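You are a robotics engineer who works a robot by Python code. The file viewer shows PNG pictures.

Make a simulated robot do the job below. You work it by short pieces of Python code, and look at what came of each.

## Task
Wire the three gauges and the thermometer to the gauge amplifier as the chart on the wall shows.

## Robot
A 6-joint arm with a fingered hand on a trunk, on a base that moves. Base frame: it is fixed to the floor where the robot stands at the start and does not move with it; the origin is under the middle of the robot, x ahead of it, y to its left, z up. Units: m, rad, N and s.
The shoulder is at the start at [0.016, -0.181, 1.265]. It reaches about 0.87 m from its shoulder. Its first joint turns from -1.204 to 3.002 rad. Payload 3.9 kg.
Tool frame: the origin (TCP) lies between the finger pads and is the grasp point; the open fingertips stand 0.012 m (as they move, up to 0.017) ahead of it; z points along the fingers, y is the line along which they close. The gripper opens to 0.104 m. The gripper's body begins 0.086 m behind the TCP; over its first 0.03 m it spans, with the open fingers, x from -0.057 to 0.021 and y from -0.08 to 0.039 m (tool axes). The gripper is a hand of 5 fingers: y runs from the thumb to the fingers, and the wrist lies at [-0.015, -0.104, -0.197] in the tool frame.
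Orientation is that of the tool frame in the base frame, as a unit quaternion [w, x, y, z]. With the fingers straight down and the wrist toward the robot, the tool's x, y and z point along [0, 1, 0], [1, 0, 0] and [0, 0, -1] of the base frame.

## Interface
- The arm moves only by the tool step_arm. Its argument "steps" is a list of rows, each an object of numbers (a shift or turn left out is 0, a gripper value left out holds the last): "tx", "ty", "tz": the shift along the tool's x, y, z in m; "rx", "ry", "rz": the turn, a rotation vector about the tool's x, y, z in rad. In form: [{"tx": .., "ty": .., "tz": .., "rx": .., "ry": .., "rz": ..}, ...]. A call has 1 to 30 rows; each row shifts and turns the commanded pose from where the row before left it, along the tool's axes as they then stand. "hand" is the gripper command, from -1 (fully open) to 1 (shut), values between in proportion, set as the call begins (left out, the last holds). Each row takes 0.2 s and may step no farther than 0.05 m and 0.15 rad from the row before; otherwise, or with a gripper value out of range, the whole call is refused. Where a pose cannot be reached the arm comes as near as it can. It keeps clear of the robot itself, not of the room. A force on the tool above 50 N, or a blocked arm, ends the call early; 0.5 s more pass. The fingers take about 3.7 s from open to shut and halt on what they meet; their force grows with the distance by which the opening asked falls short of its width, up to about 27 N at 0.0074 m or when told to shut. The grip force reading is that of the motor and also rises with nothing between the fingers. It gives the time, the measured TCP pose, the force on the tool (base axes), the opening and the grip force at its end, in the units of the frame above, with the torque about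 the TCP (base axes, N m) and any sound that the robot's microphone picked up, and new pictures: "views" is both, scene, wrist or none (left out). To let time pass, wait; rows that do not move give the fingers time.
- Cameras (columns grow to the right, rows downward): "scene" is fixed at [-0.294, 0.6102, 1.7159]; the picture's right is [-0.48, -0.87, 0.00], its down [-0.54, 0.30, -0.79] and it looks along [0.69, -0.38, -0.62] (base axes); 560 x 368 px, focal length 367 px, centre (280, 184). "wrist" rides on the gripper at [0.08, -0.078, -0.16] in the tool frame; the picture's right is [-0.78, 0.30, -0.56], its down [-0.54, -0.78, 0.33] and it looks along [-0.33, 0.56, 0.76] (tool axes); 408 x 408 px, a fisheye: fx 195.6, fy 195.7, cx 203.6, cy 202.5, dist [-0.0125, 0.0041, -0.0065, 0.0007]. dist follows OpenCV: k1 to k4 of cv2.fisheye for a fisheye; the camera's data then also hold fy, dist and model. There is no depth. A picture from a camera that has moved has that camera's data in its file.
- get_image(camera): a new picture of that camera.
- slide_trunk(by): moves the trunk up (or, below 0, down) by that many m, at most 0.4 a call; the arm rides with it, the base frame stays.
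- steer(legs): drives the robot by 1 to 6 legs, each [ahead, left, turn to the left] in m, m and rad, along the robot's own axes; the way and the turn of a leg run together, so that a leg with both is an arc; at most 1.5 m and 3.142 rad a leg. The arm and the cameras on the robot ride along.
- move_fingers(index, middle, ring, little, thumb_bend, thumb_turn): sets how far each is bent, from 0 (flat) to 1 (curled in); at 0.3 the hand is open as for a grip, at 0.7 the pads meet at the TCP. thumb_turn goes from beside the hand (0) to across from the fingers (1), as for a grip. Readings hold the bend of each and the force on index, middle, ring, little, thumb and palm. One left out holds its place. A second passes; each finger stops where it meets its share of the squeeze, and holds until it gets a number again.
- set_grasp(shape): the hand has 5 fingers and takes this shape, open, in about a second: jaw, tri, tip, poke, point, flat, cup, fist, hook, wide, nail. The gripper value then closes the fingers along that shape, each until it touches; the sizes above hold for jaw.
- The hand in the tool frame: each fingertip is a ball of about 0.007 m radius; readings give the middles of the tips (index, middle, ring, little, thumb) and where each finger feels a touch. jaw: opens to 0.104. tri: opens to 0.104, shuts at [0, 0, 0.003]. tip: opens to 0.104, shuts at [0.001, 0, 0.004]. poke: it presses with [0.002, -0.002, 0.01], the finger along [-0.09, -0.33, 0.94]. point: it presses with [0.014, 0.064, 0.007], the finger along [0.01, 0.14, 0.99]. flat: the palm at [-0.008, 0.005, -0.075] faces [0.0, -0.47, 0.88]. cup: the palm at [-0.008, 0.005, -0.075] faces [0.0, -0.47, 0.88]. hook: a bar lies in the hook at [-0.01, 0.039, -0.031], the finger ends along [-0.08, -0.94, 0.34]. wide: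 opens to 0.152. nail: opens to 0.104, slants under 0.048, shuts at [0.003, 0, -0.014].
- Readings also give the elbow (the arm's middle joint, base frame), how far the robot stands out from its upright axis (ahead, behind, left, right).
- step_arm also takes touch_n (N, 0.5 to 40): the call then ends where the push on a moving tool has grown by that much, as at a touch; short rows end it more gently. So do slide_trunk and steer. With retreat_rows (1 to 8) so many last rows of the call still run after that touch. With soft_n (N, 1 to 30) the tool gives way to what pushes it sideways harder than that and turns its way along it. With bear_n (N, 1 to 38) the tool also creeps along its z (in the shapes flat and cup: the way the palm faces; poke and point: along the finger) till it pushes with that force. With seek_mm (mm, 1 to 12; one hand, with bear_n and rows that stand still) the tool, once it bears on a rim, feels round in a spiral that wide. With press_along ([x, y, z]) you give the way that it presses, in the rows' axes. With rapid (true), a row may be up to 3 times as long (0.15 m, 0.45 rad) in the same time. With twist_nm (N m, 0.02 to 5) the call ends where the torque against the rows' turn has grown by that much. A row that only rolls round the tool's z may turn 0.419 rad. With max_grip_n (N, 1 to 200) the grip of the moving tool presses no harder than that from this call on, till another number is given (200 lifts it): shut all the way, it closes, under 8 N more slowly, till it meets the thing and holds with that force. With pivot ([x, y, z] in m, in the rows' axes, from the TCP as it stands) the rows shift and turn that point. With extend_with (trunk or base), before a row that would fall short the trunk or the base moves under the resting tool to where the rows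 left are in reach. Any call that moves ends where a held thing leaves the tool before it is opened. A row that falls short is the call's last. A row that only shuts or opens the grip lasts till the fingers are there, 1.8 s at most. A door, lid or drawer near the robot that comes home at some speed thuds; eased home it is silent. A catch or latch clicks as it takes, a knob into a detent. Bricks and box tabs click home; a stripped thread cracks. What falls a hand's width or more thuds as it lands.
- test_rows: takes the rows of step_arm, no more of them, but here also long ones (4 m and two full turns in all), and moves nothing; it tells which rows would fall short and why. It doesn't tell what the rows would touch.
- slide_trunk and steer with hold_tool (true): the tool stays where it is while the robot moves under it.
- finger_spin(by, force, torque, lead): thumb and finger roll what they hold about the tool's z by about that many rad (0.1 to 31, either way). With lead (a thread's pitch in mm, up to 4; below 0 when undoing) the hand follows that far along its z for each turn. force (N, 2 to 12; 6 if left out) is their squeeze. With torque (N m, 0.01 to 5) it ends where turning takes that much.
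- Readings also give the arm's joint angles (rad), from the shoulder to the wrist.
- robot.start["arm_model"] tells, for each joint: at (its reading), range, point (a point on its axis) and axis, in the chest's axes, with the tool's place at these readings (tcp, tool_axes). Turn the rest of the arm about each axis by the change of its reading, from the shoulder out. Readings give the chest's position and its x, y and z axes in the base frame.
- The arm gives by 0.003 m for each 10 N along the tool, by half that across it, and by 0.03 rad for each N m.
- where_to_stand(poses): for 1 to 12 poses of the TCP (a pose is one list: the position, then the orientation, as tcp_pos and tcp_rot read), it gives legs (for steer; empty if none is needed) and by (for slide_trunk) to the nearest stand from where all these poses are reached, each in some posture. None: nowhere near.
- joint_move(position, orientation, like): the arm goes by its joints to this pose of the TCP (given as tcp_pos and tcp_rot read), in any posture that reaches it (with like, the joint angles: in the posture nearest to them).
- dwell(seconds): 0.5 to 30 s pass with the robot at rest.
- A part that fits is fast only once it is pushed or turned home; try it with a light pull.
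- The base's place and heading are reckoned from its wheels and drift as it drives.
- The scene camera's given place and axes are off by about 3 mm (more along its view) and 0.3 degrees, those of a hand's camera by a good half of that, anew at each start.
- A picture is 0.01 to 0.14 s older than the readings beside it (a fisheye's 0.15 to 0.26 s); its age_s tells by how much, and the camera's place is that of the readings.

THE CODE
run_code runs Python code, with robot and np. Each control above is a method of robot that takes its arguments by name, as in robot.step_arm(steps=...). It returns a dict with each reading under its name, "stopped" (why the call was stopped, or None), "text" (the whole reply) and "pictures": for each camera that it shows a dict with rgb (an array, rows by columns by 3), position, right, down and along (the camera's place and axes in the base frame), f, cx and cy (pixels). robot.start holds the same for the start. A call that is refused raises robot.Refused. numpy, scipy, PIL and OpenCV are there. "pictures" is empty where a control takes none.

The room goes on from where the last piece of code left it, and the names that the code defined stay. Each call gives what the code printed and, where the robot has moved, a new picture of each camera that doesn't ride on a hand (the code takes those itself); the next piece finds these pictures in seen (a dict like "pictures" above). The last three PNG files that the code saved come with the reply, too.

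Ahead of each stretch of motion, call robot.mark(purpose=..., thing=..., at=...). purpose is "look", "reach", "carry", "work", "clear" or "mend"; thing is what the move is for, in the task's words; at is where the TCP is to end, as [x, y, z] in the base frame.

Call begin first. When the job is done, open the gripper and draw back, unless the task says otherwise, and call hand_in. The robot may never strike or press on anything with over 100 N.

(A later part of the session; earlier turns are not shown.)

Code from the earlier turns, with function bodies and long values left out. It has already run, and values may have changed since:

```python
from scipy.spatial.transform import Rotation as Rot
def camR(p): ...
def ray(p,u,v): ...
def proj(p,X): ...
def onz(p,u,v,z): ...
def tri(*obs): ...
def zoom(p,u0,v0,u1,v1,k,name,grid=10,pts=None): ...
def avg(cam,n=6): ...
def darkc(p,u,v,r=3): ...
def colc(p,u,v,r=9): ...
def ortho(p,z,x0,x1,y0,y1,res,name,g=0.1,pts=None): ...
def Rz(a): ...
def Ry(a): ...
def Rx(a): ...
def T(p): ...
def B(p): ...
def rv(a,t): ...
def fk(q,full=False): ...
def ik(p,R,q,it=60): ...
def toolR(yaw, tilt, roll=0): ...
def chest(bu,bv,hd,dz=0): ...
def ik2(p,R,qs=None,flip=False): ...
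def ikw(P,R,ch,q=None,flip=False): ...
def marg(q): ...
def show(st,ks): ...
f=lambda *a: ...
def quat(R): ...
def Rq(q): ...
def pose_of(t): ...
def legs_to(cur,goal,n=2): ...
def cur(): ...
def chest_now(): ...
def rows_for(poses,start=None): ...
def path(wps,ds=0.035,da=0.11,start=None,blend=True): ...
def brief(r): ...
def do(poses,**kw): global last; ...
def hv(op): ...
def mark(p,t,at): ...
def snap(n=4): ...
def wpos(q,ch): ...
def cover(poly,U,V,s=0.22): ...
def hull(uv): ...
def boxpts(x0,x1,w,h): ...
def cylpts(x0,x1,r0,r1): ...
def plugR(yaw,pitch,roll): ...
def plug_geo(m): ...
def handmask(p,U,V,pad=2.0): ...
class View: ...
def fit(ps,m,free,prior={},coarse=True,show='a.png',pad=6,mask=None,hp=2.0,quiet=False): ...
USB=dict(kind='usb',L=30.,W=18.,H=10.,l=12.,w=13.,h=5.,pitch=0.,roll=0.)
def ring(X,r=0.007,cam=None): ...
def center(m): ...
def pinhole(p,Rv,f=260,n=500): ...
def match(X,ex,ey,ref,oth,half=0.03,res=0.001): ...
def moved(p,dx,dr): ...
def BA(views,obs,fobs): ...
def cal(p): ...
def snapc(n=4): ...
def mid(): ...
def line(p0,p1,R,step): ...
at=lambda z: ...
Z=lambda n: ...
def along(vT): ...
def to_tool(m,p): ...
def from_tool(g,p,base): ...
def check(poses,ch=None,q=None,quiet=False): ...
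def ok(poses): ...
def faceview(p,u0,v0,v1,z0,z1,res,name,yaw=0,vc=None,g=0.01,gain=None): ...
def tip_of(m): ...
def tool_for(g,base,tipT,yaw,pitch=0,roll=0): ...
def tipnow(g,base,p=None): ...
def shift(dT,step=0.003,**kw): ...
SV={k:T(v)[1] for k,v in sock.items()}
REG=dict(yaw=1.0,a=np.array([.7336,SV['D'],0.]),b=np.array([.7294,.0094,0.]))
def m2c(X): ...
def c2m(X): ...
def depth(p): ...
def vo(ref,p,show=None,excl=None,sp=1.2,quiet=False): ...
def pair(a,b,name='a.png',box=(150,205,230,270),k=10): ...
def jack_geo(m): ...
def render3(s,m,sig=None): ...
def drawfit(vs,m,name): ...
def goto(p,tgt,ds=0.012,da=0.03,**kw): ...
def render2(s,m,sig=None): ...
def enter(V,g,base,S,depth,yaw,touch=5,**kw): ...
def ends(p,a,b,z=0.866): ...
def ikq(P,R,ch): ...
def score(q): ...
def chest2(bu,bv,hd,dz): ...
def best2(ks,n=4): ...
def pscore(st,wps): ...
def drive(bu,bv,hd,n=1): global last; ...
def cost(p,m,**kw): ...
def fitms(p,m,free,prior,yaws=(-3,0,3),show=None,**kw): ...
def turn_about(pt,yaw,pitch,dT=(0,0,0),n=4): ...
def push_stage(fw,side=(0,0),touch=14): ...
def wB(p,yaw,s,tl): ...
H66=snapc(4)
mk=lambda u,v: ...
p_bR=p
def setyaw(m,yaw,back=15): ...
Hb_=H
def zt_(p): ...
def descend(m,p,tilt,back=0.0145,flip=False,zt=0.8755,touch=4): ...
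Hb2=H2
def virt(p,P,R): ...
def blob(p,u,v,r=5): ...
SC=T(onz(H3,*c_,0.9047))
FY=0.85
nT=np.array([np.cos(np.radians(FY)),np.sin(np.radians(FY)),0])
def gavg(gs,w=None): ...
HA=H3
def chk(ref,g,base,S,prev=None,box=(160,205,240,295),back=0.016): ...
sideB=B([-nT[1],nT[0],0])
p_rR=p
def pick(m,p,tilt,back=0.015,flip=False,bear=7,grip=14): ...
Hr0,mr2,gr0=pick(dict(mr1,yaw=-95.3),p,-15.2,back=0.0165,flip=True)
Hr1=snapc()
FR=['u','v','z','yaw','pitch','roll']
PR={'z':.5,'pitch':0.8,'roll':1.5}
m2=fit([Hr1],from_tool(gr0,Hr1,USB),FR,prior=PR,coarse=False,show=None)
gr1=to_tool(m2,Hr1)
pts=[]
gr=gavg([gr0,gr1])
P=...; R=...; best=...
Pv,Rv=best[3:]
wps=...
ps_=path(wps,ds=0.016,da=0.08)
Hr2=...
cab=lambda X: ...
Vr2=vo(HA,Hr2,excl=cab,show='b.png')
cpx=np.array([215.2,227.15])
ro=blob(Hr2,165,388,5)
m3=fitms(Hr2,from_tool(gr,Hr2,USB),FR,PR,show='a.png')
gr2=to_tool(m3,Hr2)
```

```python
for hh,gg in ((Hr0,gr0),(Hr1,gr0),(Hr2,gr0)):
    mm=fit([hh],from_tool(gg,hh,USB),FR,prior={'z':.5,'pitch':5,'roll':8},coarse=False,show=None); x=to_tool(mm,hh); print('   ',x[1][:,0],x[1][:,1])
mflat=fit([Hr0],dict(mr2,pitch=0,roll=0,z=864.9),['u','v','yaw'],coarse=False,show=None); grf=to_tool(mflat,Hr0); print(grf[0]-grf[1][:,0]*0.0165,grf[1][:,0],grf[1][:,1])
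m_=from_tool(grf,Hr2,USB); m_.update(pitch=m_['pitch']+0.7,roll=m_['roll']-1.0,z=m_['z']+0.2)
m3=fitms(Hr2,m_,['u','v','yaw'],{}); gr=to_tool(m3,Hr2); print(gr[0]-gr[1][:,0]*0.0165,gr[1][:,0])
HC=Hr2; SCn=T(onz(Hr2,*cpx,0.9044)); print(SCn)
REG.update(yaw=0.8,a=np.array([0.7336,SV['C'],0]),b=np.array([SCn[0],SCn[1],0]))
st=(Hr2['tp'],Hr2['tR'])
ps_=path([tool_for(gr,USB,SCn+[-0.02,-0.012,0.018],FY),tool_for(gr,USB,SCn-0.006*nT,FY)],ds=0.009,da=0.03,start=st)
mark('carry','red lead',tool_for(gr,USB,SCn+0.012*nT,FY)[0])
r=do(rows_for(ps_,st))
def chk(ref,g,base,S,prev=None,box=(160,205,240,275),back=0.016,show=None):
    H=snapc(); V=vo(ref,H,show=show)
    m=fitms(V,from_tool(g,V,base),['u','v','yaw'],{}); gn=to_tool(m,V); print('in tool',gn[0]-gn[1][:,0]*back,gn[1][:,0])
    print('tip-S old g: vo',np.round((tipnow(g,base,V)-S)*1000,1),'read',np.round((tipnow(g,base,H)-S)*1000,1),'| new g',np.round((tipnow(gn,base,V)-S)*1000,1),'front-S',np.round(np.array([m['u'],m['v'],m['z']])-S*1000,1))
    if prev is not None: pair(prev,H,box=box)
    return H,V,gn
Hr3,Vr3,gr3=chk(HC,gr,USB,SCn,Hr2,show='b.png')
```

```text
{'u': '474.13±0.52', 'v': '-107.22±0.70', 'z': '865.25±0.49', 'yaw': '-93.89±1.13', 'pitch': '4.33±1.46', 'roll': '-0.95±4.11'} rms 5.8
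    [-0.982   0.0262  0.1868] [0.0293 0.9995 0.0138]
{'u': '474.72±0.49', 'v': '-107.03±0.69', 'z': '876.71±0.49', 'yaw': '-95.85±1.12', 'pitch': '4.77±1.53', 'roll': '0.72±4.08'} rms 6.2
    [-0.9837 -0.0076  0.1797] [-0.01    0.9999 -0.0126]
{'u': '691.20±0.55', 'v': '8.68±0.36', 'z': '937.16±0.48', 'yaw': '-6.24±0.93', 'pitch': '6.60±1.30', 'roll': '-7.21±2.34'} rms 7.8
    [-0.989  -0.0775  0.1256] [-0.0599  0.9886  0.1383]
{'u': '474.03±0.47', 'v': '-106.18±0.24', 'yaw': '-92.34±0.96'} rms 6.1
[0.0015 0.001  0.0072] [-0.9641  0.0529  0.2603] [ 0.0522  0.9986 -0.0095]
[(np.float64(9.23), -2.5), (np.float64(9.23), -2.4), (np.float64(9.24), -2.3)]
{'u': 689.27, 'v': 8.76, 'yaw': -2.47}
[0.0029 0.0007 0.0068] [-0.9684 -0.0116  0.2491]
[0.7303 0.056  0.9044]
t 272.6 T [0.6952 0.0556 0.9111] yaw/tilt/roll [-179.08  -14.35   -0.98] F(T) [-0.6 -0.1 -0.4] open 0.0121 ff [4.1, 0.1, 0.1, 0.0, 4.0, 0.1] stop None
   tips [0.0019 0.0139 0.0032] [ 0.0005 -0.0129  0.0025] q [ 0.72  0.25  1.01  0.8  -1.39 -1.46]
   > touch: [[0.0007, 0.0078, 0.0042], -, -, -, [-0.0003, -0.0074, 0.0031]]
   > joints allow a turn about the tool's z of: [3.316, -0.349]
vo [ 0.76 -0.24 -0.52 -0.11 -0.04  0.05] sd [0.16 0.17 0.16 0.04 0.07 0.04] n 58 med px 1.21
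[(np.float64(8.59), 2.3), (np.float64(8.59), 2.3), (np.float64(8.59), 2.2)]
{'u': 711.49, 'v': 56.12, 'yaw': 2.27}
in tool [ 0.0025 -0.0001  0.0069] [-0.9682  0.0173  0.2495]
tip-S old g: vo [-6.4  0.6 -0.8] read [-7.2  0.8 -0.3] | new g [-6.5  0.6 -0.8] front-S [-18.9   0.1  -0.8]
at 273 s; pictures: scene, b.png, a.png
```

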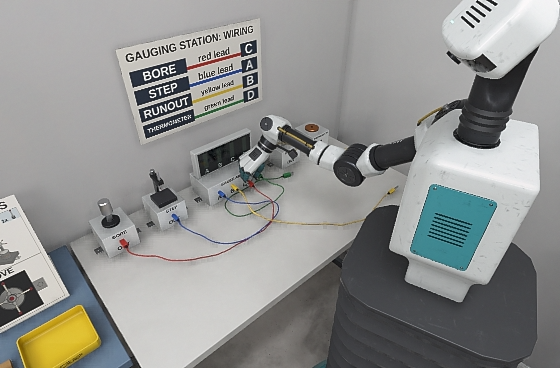

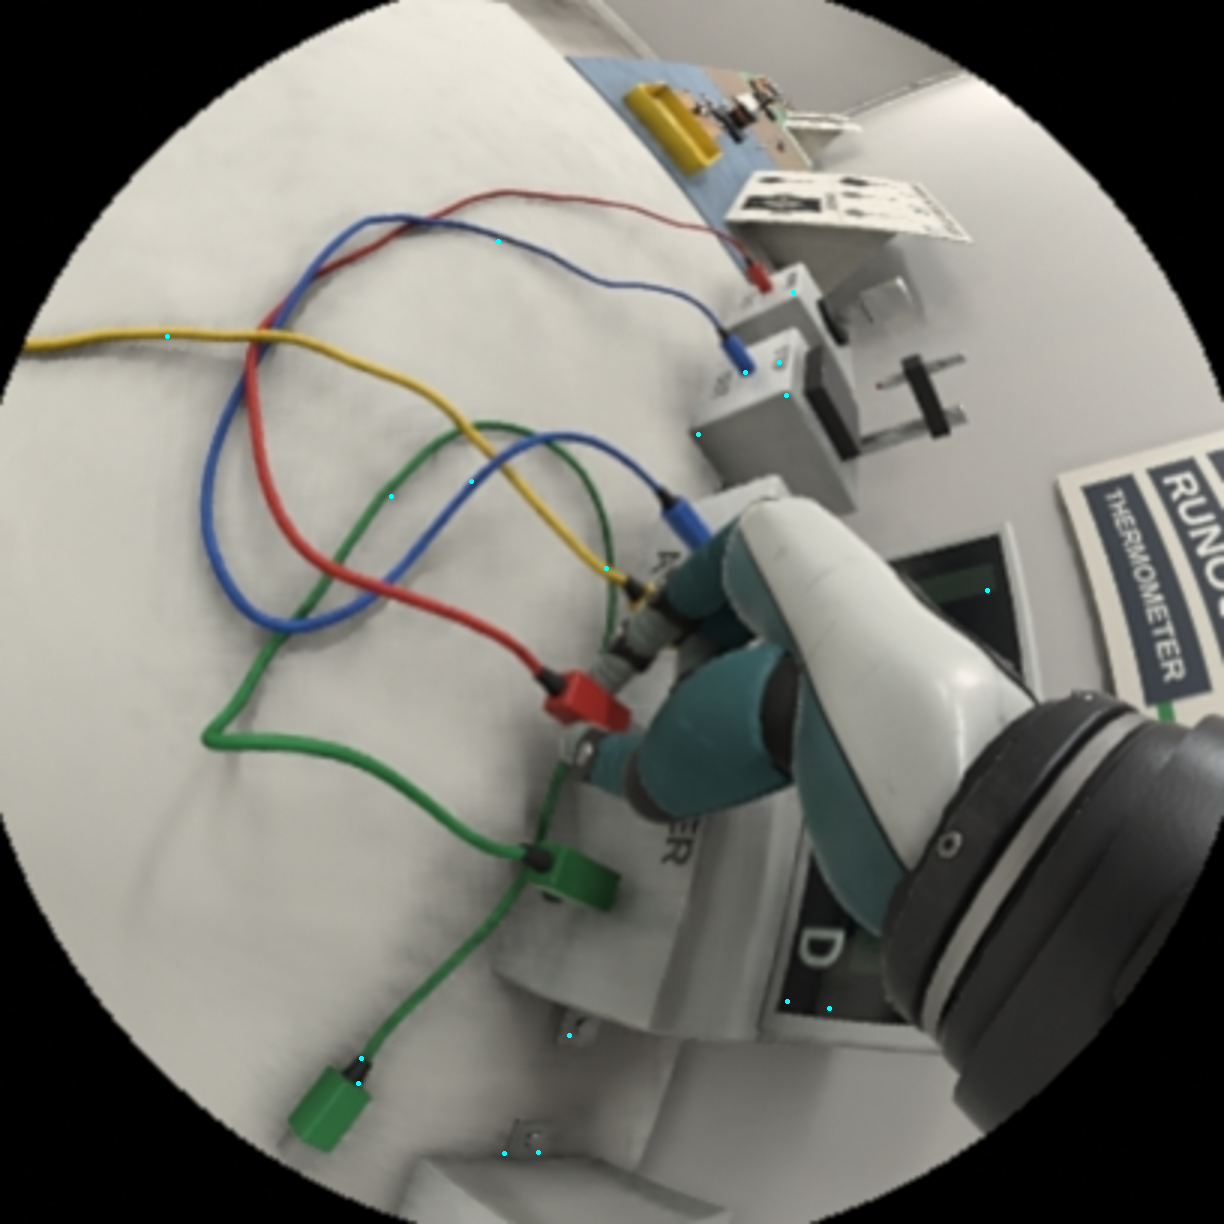

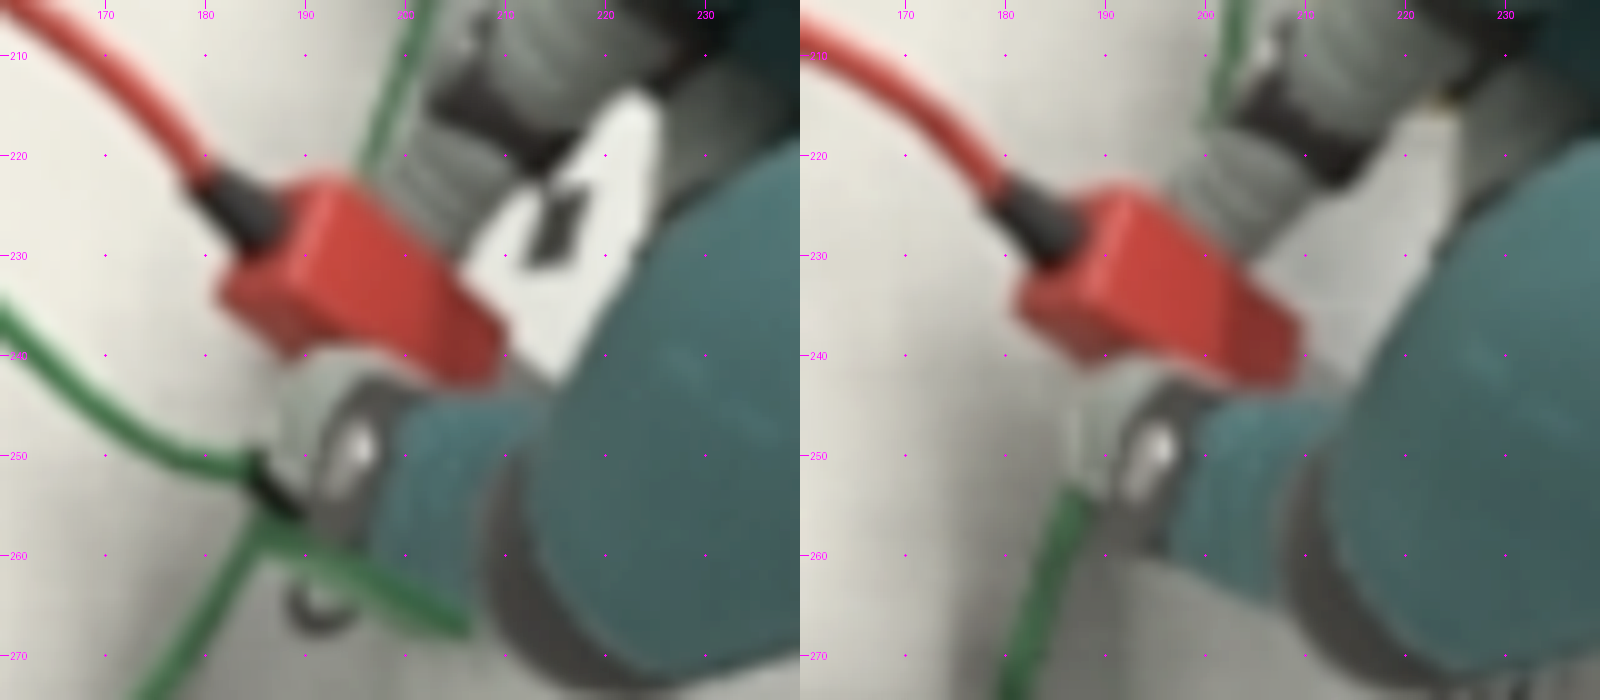

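```python
cab=lambda X:(X[...,2]<0.8635)&(X[...,0]<0.722)&(X[...,1]>-0.085)
Vr3b=vo(HC,Hr3,excl=cab); print(np.round((tipnow(gr3,USB,Vr3b)-SCn)*1000,1))
gr=gavg([gr3,gr],[.7,.3])
mark('work','red lead',tool_for(gr,USB,SCn+0.012*nT,FY)[0])
r=enter(Vr3b,gr,USB,SCn+[0,0,0.0001],0.005,FY,touch=3)
_vo=vo
def vo(ref,p,show=None,excl=None,**kw): return _vo(ref,p,show=show,excl=excl or cab,**kw)
Hr4,Vr4,gr4=chk(Vr3b,gr,USB,SCn,Hr3)
```

```text
vo [ 0.95  0.08 -0.6  -0.07 -0.03  0.03] sd [0.22 0.23 0.28 0.06 0.11 0.05] n 16 med px 0.25
[-6.3  0.9 -0.8]
t 275.7 T [0.7055 0.054  0.9112] yaw/tilt/roll [-179.64  -14.41   -1.74] F(T) [-1.3  0.8 -0.4] open 0.012 ff [7.9, 0.1, 0.0, 0.0, 7.8, 0.0] stop stopped in row 13: the force on the tool changed by as much as was asked; the commanded pose now lies on the row's line, as far along as the tool got
   tips [0.0019 0.0139 0.0032] [-0.0002 -0.0121  0.0035] q [ 0.77  0.26  0.93  0.81 -1.37 -1.48]
   > touch: [[0.0007, 0.0085, 0.0034], -, -, -, [0.0002, -0.0067, 0.003]]
   > joints allow a turn about the tool's z of: [3.142, -0.349]
   > stopped in row 13: the force on the tool changed by as much as was asked; the commanded pose now lies on the row's line, as far along as the tool got
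vo [ 0.28  0.87 -0.66 -0.05 -0.01  0.05] sd [0.15 0.1  0.17 0.04 0.1  0.04] n 34 med px 0.28
[(np.float64(8.53), 1.8), (np.float64(8.53), 1.8), (np.float64(8.53), 2.0)]
{'u': 721.73, 'v': 55.98, 'yaw': 1.8}
in tool [0.0026 0.0005 0.0069] [-0.9682  0.0168  0.2496]
tip-S old g: vo [ 3.9 -0.3 -0.2] read [ 3.6 -1.2  0.5] | new g [ 3.8  0.3 -0.2] front-S [-8.6 -0.  -0.2]
at 276 s; pictures: scene, a.png
```

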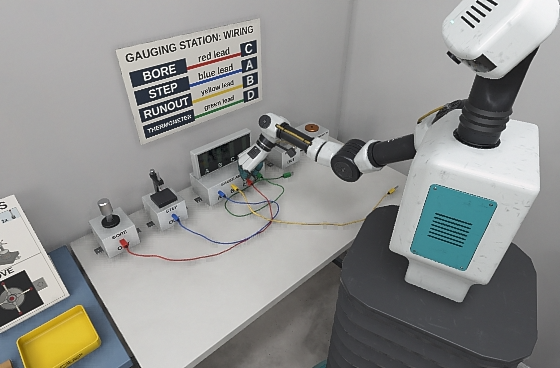

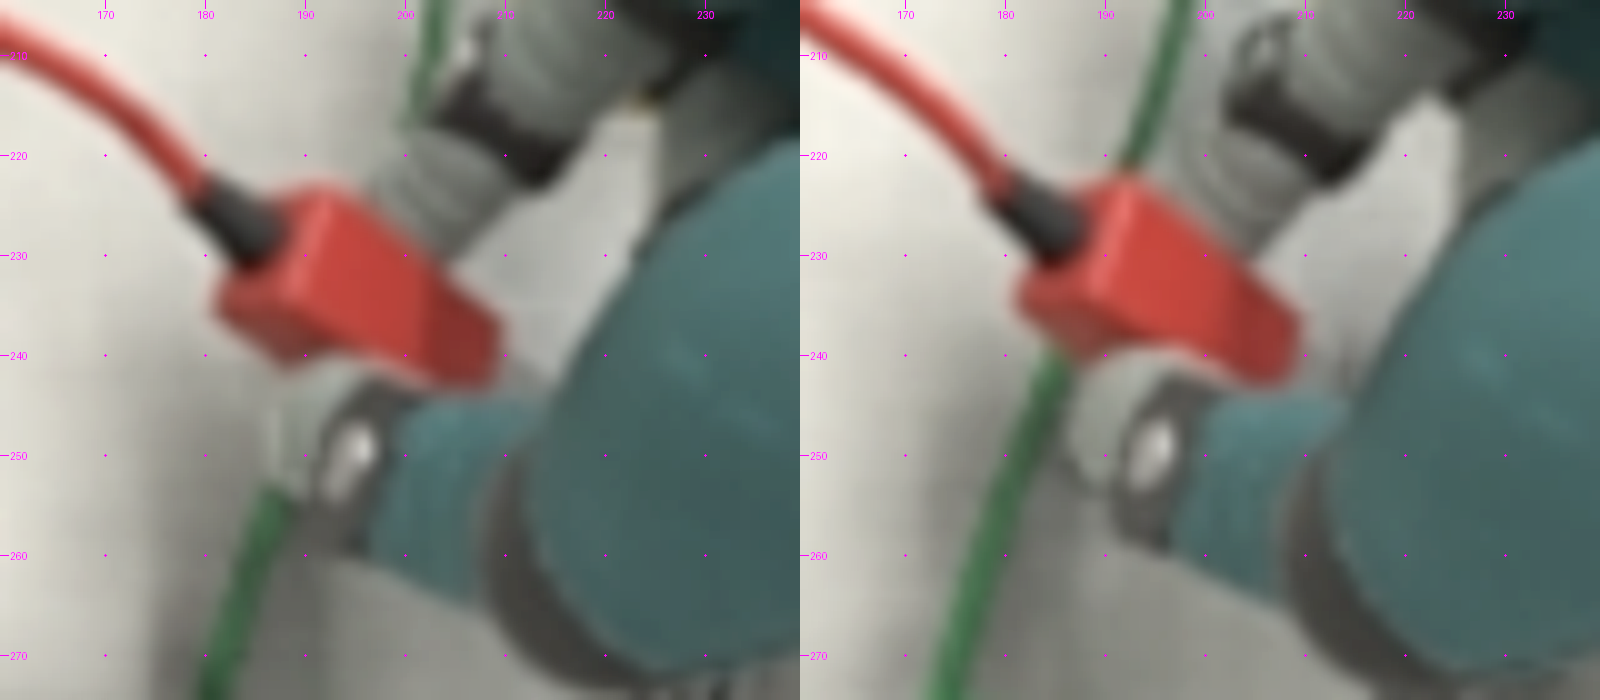

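```python
P,R=cur()
R1=Rot.from_rotvec(sideB*np.radians(0.5)).as_matrix()@R
P1=P+B(nT)*0.005+B([0,0.0002,0.0009]); P2=P1+B(nT)*0.012+B([0,0.0,0.0006])
r=do(rows_for(path([(P1,R1)],ds=0.0013)+line(P1,P2,R1,0.0013))+Z(3),touch_n=14,hand=1.0,max_grip_n=22)
print(np.round(T(r.get('mean force',r['force'])),1),np.round(T(r['wrist_torque']),3))
Hr5,Vr5,gr5=chk(Vr3b,gr4,USB,SCn,Hr4)
```

```text
t 279.5 T [0.7139 0.0555 0.911 ] yaw/tilt/roll [-179.61  -13.34   -1.5 ] F(T) [-6.1  0.5 -0.8] open 0.0114 ff [20.8, 0.0, 0.0, 0.0, 20.5, 0.0] stop stopped in row 16: the force on the tool changed by as much as was asked; the commanded pose now lies on the row's line, as far along as the tool got
   tips [0.001  0.0125 0.0024] [ 0.0019 -0.0117  0.0025] q [ 0.85  0.25  0.79  0.8  -1.35 -1.52]
   > touch: [[0.0009, 0.0076, 0.0028], -, -, -, [0.0025, -0.0065, 0.0019]]
   > joints allow a turn about the tool's z of: [2.967, -0.175]
   > stopped in row 16: the force on the tool changed by as much as was asked; the commanded pose now lies on the row's line, as far along as the tool got
[-6.1  0.5 -0.8] [-0.046 -0.021  0.01 ]
vo [ 0.85  1.27 -0.14 -0.04 -0.05  0.13] sd [0.17 0.09 0.17 0.04 0.1  0.05] n 33 med px 0.32
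[(np.float64(8.37), -2.8), (np.float64(8.37), -2.7), (np.float64(8.37), -3.0)]
{'u': 728.84, 'v': 57.1, 'yaw': -2.79}
in tool [0.0038 0.0015 0.0066] [-0.9668 -0.0643  0.2473]
tip-S old g: vo [12.2  1.9 -0.2] read [11.4  0.6 -0.1] | new g [10.9  0.5 -0.2] front-S [-1.5  1.1  0. ]
at 280 s; pictures: scene, a.png
```

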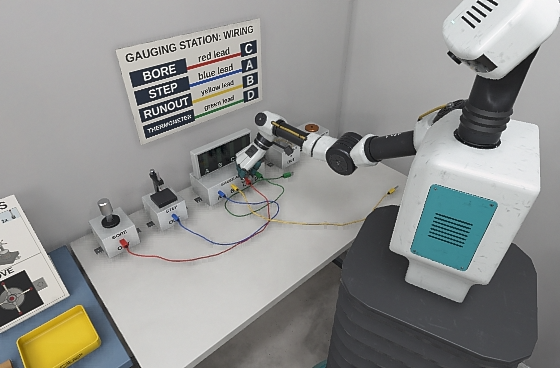

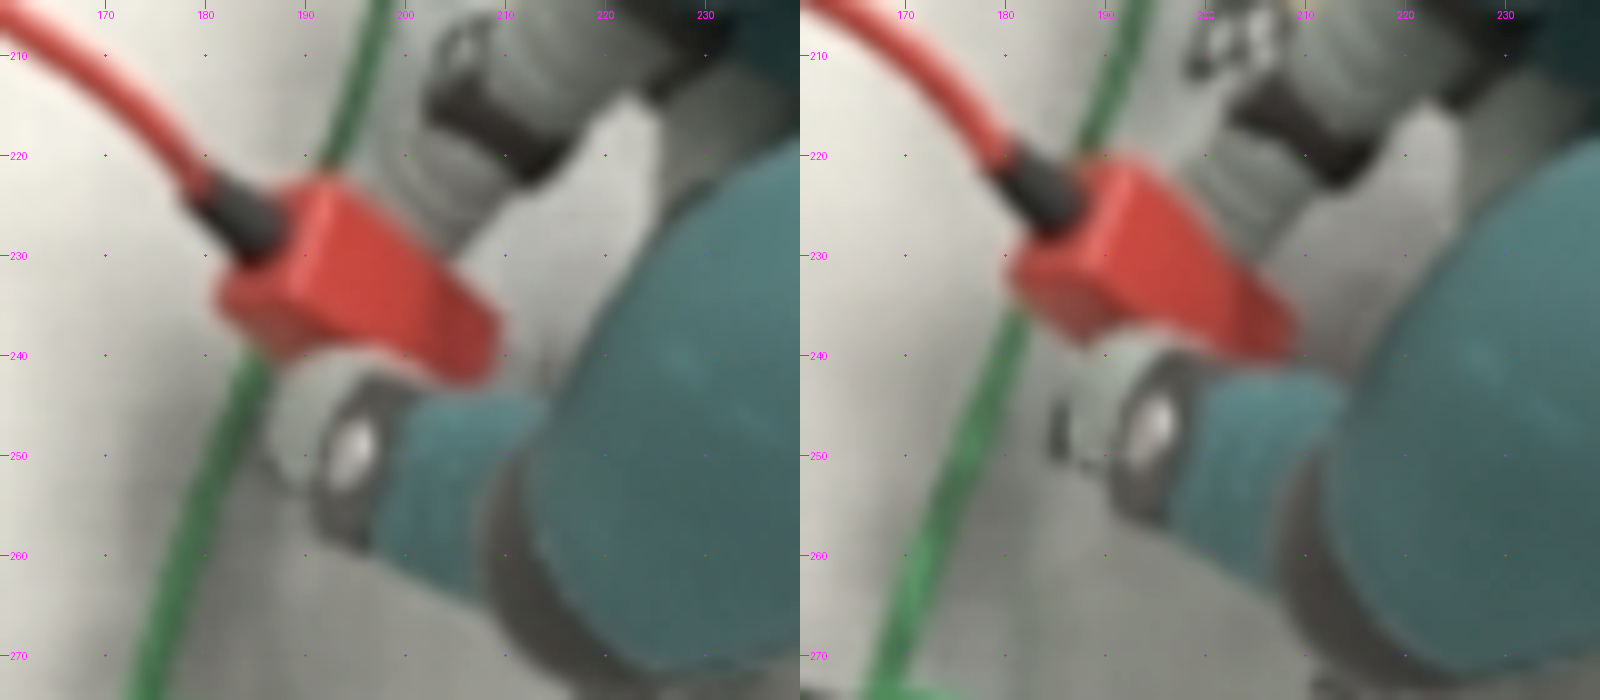

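```python
P,R=cur()
R1=Rz(np.radians(1.5))@Rot.from_rotvec(sideB*np.radians(0.5)).as_matrix()@R
P1=P+B(nT)*0.0005+B([0,-0.0018,0.0]); P2=P1+B(nT)*0.008+B([0,-0.0003,0.0008])
r=do(rows_for(path([(P1,R1)],ds=0.001)+line(P1,P2,R1,0.0012))+Z(3),touch_n=11)
print(np.round(T(r.get('mean force',r['force'])),1),np.round(T(r['wrist_torque']),3))
Hr6,Vr6,gr6=chk(Vr3b,gr5,USB,SCn,Hr5)
```

```text
t 282.3 T [0.7179 0.0539 0.9134] yaw/tilt/roll [-178.35  -12.59   -1.68] F(T) [-15.5   2.8  -1.4] open 0.0113 ff [23.3, 0.0, 0.1, 0.0, 19.7, 0.0] stop None
   tips [0.001  0.012  0.0038] [ 0.0013 -0.0106  0.0023] q [ 0.93  0.25  0.64  0.81 -1.34 -1.6 ]
   > mean force: [-15.08, -0.41, -0.5]
   > touch: [[0.0005, 0.0092, 0.0027], -, -, -, [0.0017, -0.0057, 0.0027]]
   > joints allow a turn about the tool's z of: [2.967, 0.0]
   > heard: snap
[-14.8   2.9  -0.5] [0.023 0.056 0.01 ]
vo [ 0.86  0.24 -1.17  0.04  0.01  0.11] sd [0.18 0.11 0.18 0.04 0.1  0.05] n 32 med px 0.51
[(np.float64(8.64), 0.2), (np.float64(8.64), 0.3), (np.float64(8.64), 0.2)]
{'u': 731.06, 'v': 56.21, 'yaw': 0.24}
in tool [0.0046 0.0015 0.0065] [-0.968  -0.035   0.2484]
tip-S old g: vo [13.9 -0.6 -0.4] read [13.1 -0.9  0.8] | new g [13.1  0.2 -0.4] front-S [0.7 0.2 0. ]
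at 282 s; pictures: scene, a.png
```

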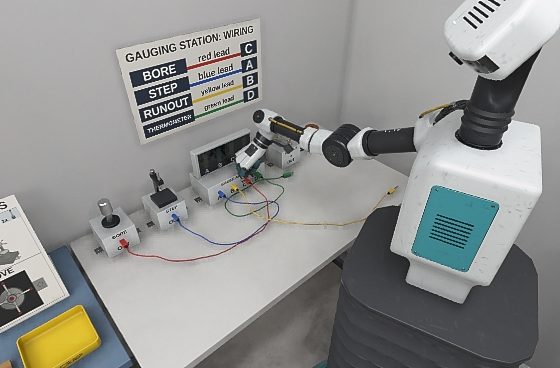

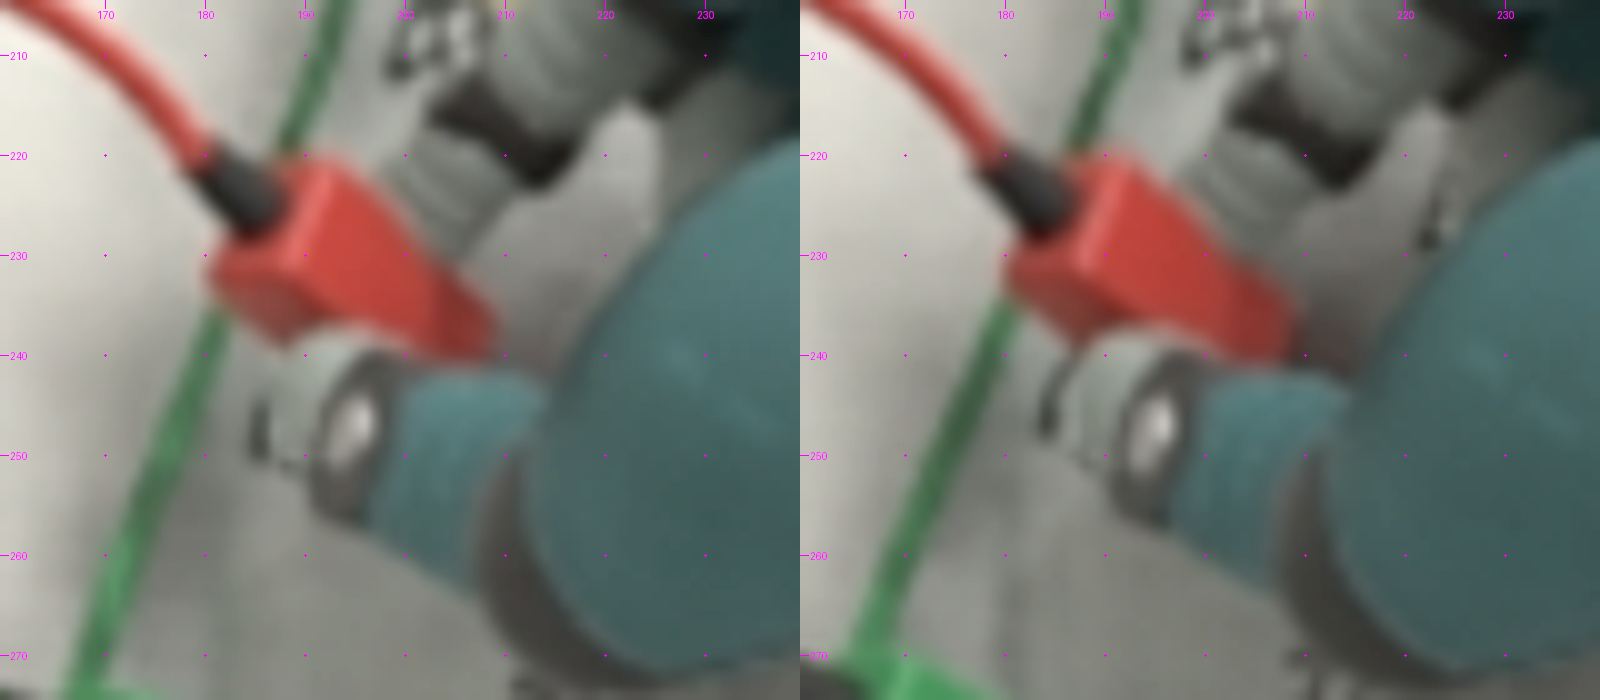

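```python
P,R=cur()
R1=Rot.from_rotvec(sideB*np.radians(-0.6)).as_matrix()@R
r=do(rows_for(path([(P-B(nT)*0.0107+B([0,0.0012,-0.002]),R1)],ds=0.003))+Z(3))
print(np.round(T(r.get('mean force',r['force'])),1))
Hr7,Vr7,gr7=chk(Vr3b,gr6,USB,SCn,Hr6)
```

```text
t 284.2 T [0.7141 0.0543 0.9112] yaw/tilt/roll [-178.35  -13.86   -1.64] F(T) [ 1.4  1.8 -2.8] open 0.0114 ff [21.2, 0.0, 0.0, 0.1, 20.0, 0.0] stop None
   tips [0.001  0.012  0.0038] [-0.0004 -0.0114  0.0019] q [ 0.84  0.26  0.81  0.82 -1.36 -1.55]
   > mean force: [0.96, 1.08, -2.06]
   > touch: [[0.0011, 0.0097, 0.0032], -, -, -, [-0.0011, -0.0054, 0.0016]]
   > joints allow a turn about the tool's z of: [3.142, -0.175]
[ 1.2  0.8 -2.1]
vo [ 0.81  0.27 -0.22  0.01  0.04  0.12] sd [0.17 0.1  0.17 0.04 0.1  0.04] n 32 med px 0.40
[(np.float64(9.71), 2.7), (np.float64(9.71), 2.8), (np.float64(9.71), 2.8)]
{'u': 730.82, 'v': 56.14, 'yaw': 2.67}
in tool [0.0023 0.0013 0.007 ] [-0.9683  0.0085  0.2496]
tip-S old g: vo [10.5 -0.4 -0.8] read [ 9.7 -0.8 -0.6] | new g [12.9  0.7 -0.8] front-S [ 0.5  0.1 -0.7]
at 284 s; pictures: scene, a.png
```

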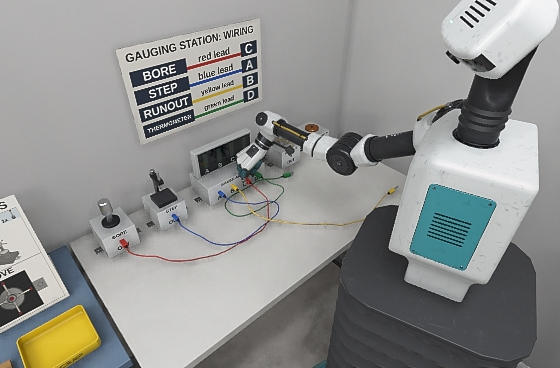

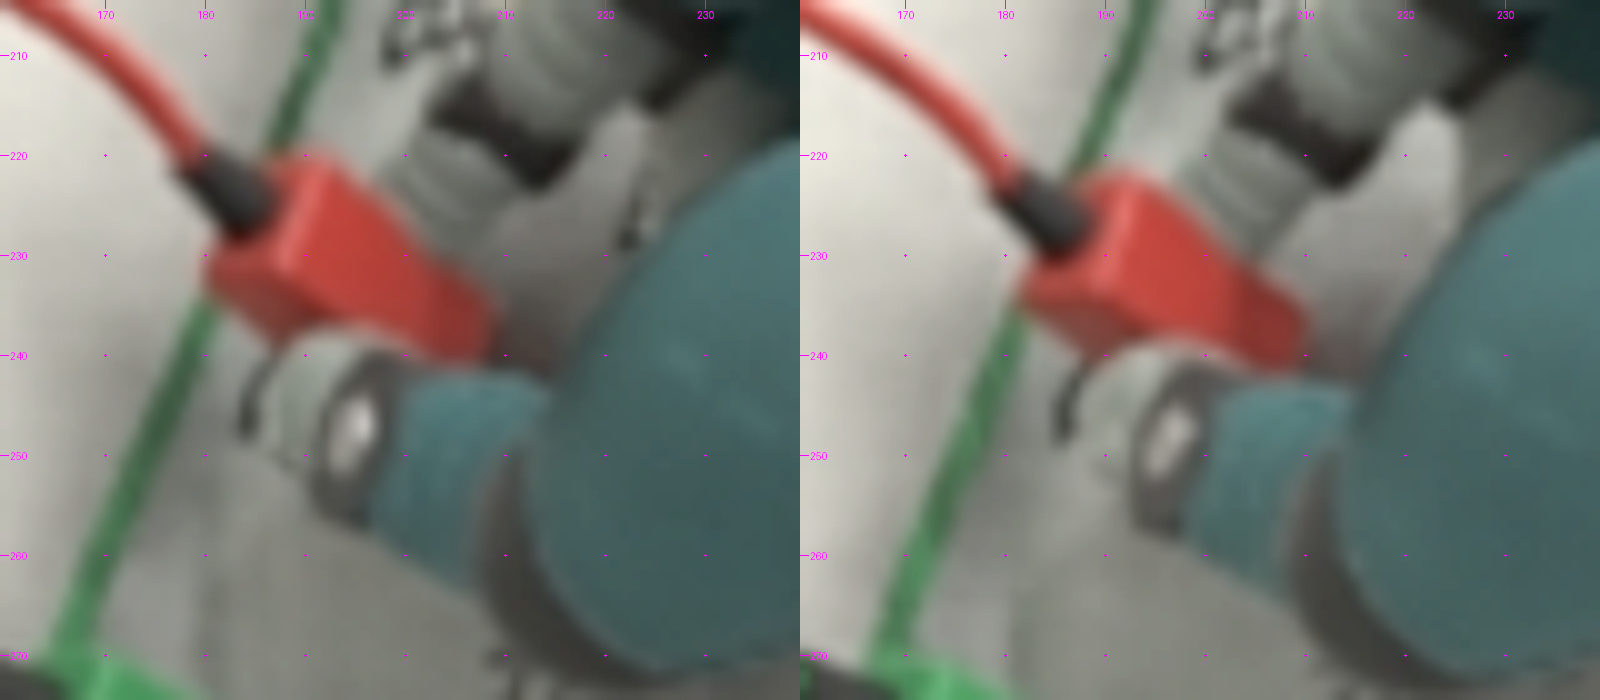

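```python
P,R=cur()
mark('clear','red lead',P+B([-0.02,0,0.032]))
r=do(rows_for([(P+B([0,0.0003,-0.0008]),R)])+Z(3),hand=hv(0.03))
P,R=cur()
r=do(rows_for(path([(P+B([-0.004,0,0.015]),R),(P+B([-0.024,-0.008,0.036]),R)],ds=0.009)))
Hr8=snapc(); Vr8=vo(Vr3b,Hr8)
fit([Vr8],dict(USB,u=730.3,v=56,z=904.4,yaw=FY),['u','v','yaw'],coarse=False,show=None); print(SCn)
X,e=tri((Hr2,132,329),(Vr3b,110,369.5),(p_rR,227,129),(p_bR,176,55)); print(T(X),e)
from PIL import Image
ims=[]
for q in (p_bR,p_rR,Hr2,Vr3b,Vr8):
    c=proj(q,X); w=int(0.04/np.linalg.norm(X-q['position'])*195*1.15)
    ims.append(Image.fromarray((q['f32']*1.3).clip(0,255).astype(np.uint8)).crop((int(c[0])-w,int(c[1])-w,int(c[0])+w,int(c[1])+w)).resize((500,500),Image.BICUBIC))
im=Image.new('RGB',(1500,1000)); [im.paste(a,(500*(i%3),500*(i//3))) for i,a in enumerate(ims)]; im.save('b.png')
```

```text
t 286.6 T [0.7131 0.0539 0.9114] yaw/tilt/roll [-178.12  -13.97   -1.6 ] F(T) [ 0.5  0.6 -0.1] open 0.0303 ff [0.0, 0.0, 0.0, 0.0, 0.0, 0.0] stop None
   tips [0.0001 0.0216 0.0042] [-0.0004 -0.0223  0.0035] q [ 0.84  0.26  0.81  0.82 -1.36 -1.55]
   > mean force: [0.05, -0.05, -0.15]
   > joints allow a turn about the tool's z of: [3.142, -0.175]
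t 288.5 T [0.6874 0.0468 0.9478] yaw/tilt/roll [-178.22  -13.85   -1.51] F(T) [-0.7  0.5  0.3] open 0.0303 ff [0.0, 0.0, 0.0, 0.0, 0.1, 0.0] stop None
   tips [0.0001 0.0216 0.0042] [-0.0004 -0.0223  0.0035] q [ 0.7   0.29  1.16  0.84 -1.5  -1.38]
   > joints allow a turn about the tool's z of: [3.665, -0.524]
vo [ 2.    0.84 -2.5  -0.02  0.03  0.02] sd [0.21 0.15 0.26 0.05 0.11 0.05] n 31 med px 0.41
{'u': '730.42±0.24', 'v': '56.81±0.38', 'yaw': '2.74±0.85'} rms 7.4
[0.7303 0.056  0.9044]
[ 0.6878 -0.113   0.8651] [0.0011 0.0022 0.0019 0.0015]
at 289 s; pictures: scene, b.png
```

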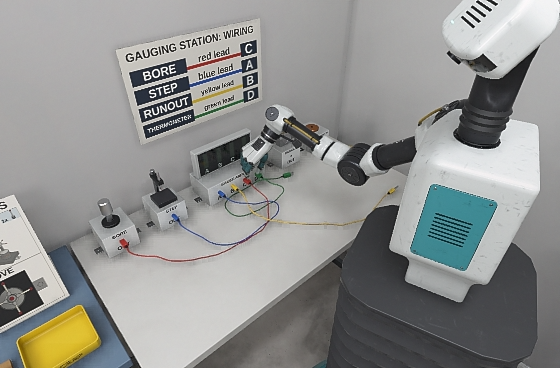

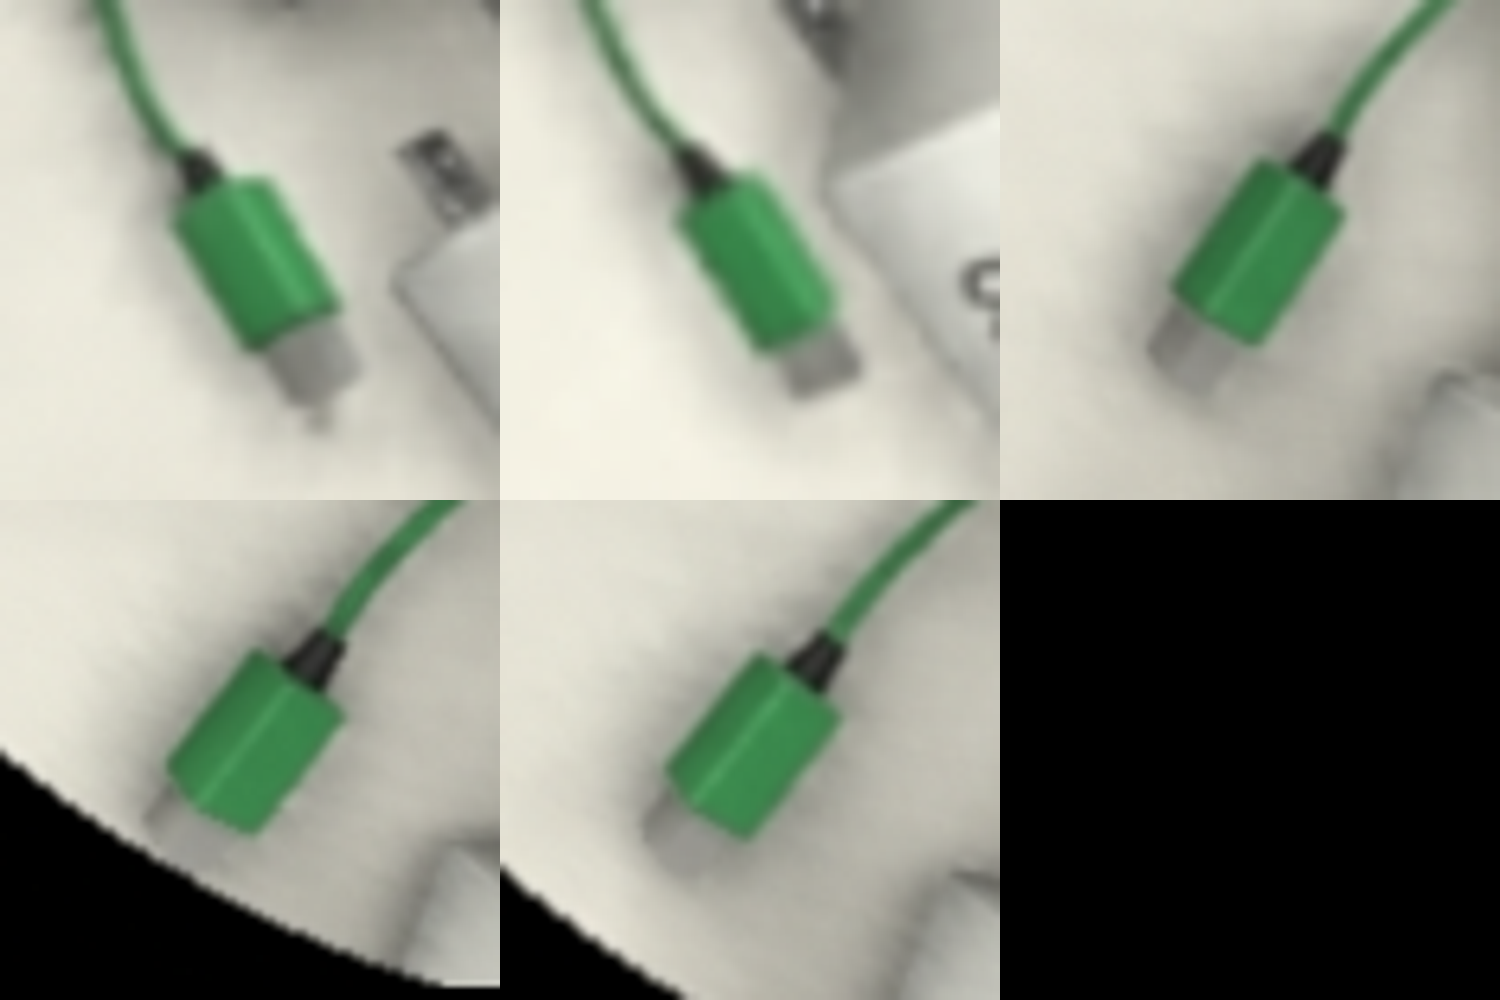

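```python
print(USB)
m0=dict(USB,u=684.5,v=-127,z=866.5,yaw=-104,W=13.5,H=12.5,w=10.5,h=9.5)
for q in (Hr2,Vr8,p_rR,p_bR):
    m1=fit([q],m0,['u','v','yaw'],show=None,quiet=True); m1=fit([q],m1,['u','v','yaw','L','W','H','l','w','h'],coarse=False,show=None)
m1=fit([Hr2],m0,['u','v','yaw'],show=None,quiet=True); mg=fit([Hr2],m1,['u','v','yaw','L','W','H','l','w','h'],coarse=False,show='a.png')
ims=[]
STc=B(m2c([0.7336,SV['THERM'],0.905]))
for q in (H66,p_bR,Hb2,Hb_,p_rR):
    c=proj(q,STc); w=int(0.03/np.linalg.norm(STc-q['position'])*195*1.15); print(c,T(q['position']))
    ims.append(Image.fromarray((q['f32']*1.2).clip(0,255).astype(np.uint8)).crop((int(c[0])-w,int(c[1])-w,int(c[0])+w,int(c[1])+w)).resize((500,500),Image.BICUBIC))
im=Image.new('RGB',(1500,1000)); [im.paste(a,(500*(i%3),500*(i//3))) for i,a in enumerate(ims)]; im.save('b.png')
```

```text
{'kind': 'usb', 'L': 29.3, 'W': 14.6, 'H': 8.8, 'l': 12.4, 'w': 12, 'h': 4.5, 'pitch': 0.0, 'roll': 0.0}
{'u': '682.03±0.35', 'v': '-125.59±0.39', 'yaw': '-104.97±0.81', 'L': '30.15±0.49', 'W': '13.76±1.26', 'H': '10.58±1.97', 'l': '11.87±1.14', 'w': '8.88±2.41', 'h': '11.48±4.53'} rms 3.5
{'u': '682.34±0.32', 'v': '-125.04±0.42', 'yaw': '-105.08±0.77', 'L': '30.16±0.50', 'W': '13.62±1.03', 'H': '10.27±1.76', 'l': '9.26±1.33', 'w': '11.79±2.75', 'h': '17.72±5.20'} rms 3.6
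{'u': '682.14±0.89', 'v': '-125.84±0.73', 'yaw': '-102.01±2.04', 'L': '29.63±0.82', 'W': '13.32±2.57', 'H': '12.84±1.41', 'l': '13.06±1.31', 'w': '6.39±4.85', 'h': '17.63±2.76'} rms 4.9
{'u': '679.39±0.68', 'v': '-128.08±0.58', 'yaw': '-104.04±1.60', 'L': '29.99±0.71', 'W': '15.92±1.98', 'H': '11.29±1.11', 'l': '12.13±1.04', 'w': '8.70±3.65', 'h': '12.73±2.32'} rms 4.9
{'u': '682.03±0.35', 'v': '-125.59±0.39', 'yaw': '-104.97±0.81', 'L': '30.15±0.49', 'W': '13.76±1.26', 'H': '10.58±1.97', 'l': '11.87±1.14', 'w': '8.88±2.41', 'h': '11.48±4.53'} rms 3.5
[ 72.5223 198.2837] [ 0.6325 -0.2819  1.1197]
[266.761  138.1662] [ 0.4014 -0.1224  1.0238]
[269.4336 136.8605] [ 0.3917 -0.1247  1.0067]
[273.2966 127.7302] [ 0.4034 -0.1259  0.9984]
[292.613  180.2884] [0.4061 0.0352 1.0263]
at 289 s; pictures: a.png, b.png
```

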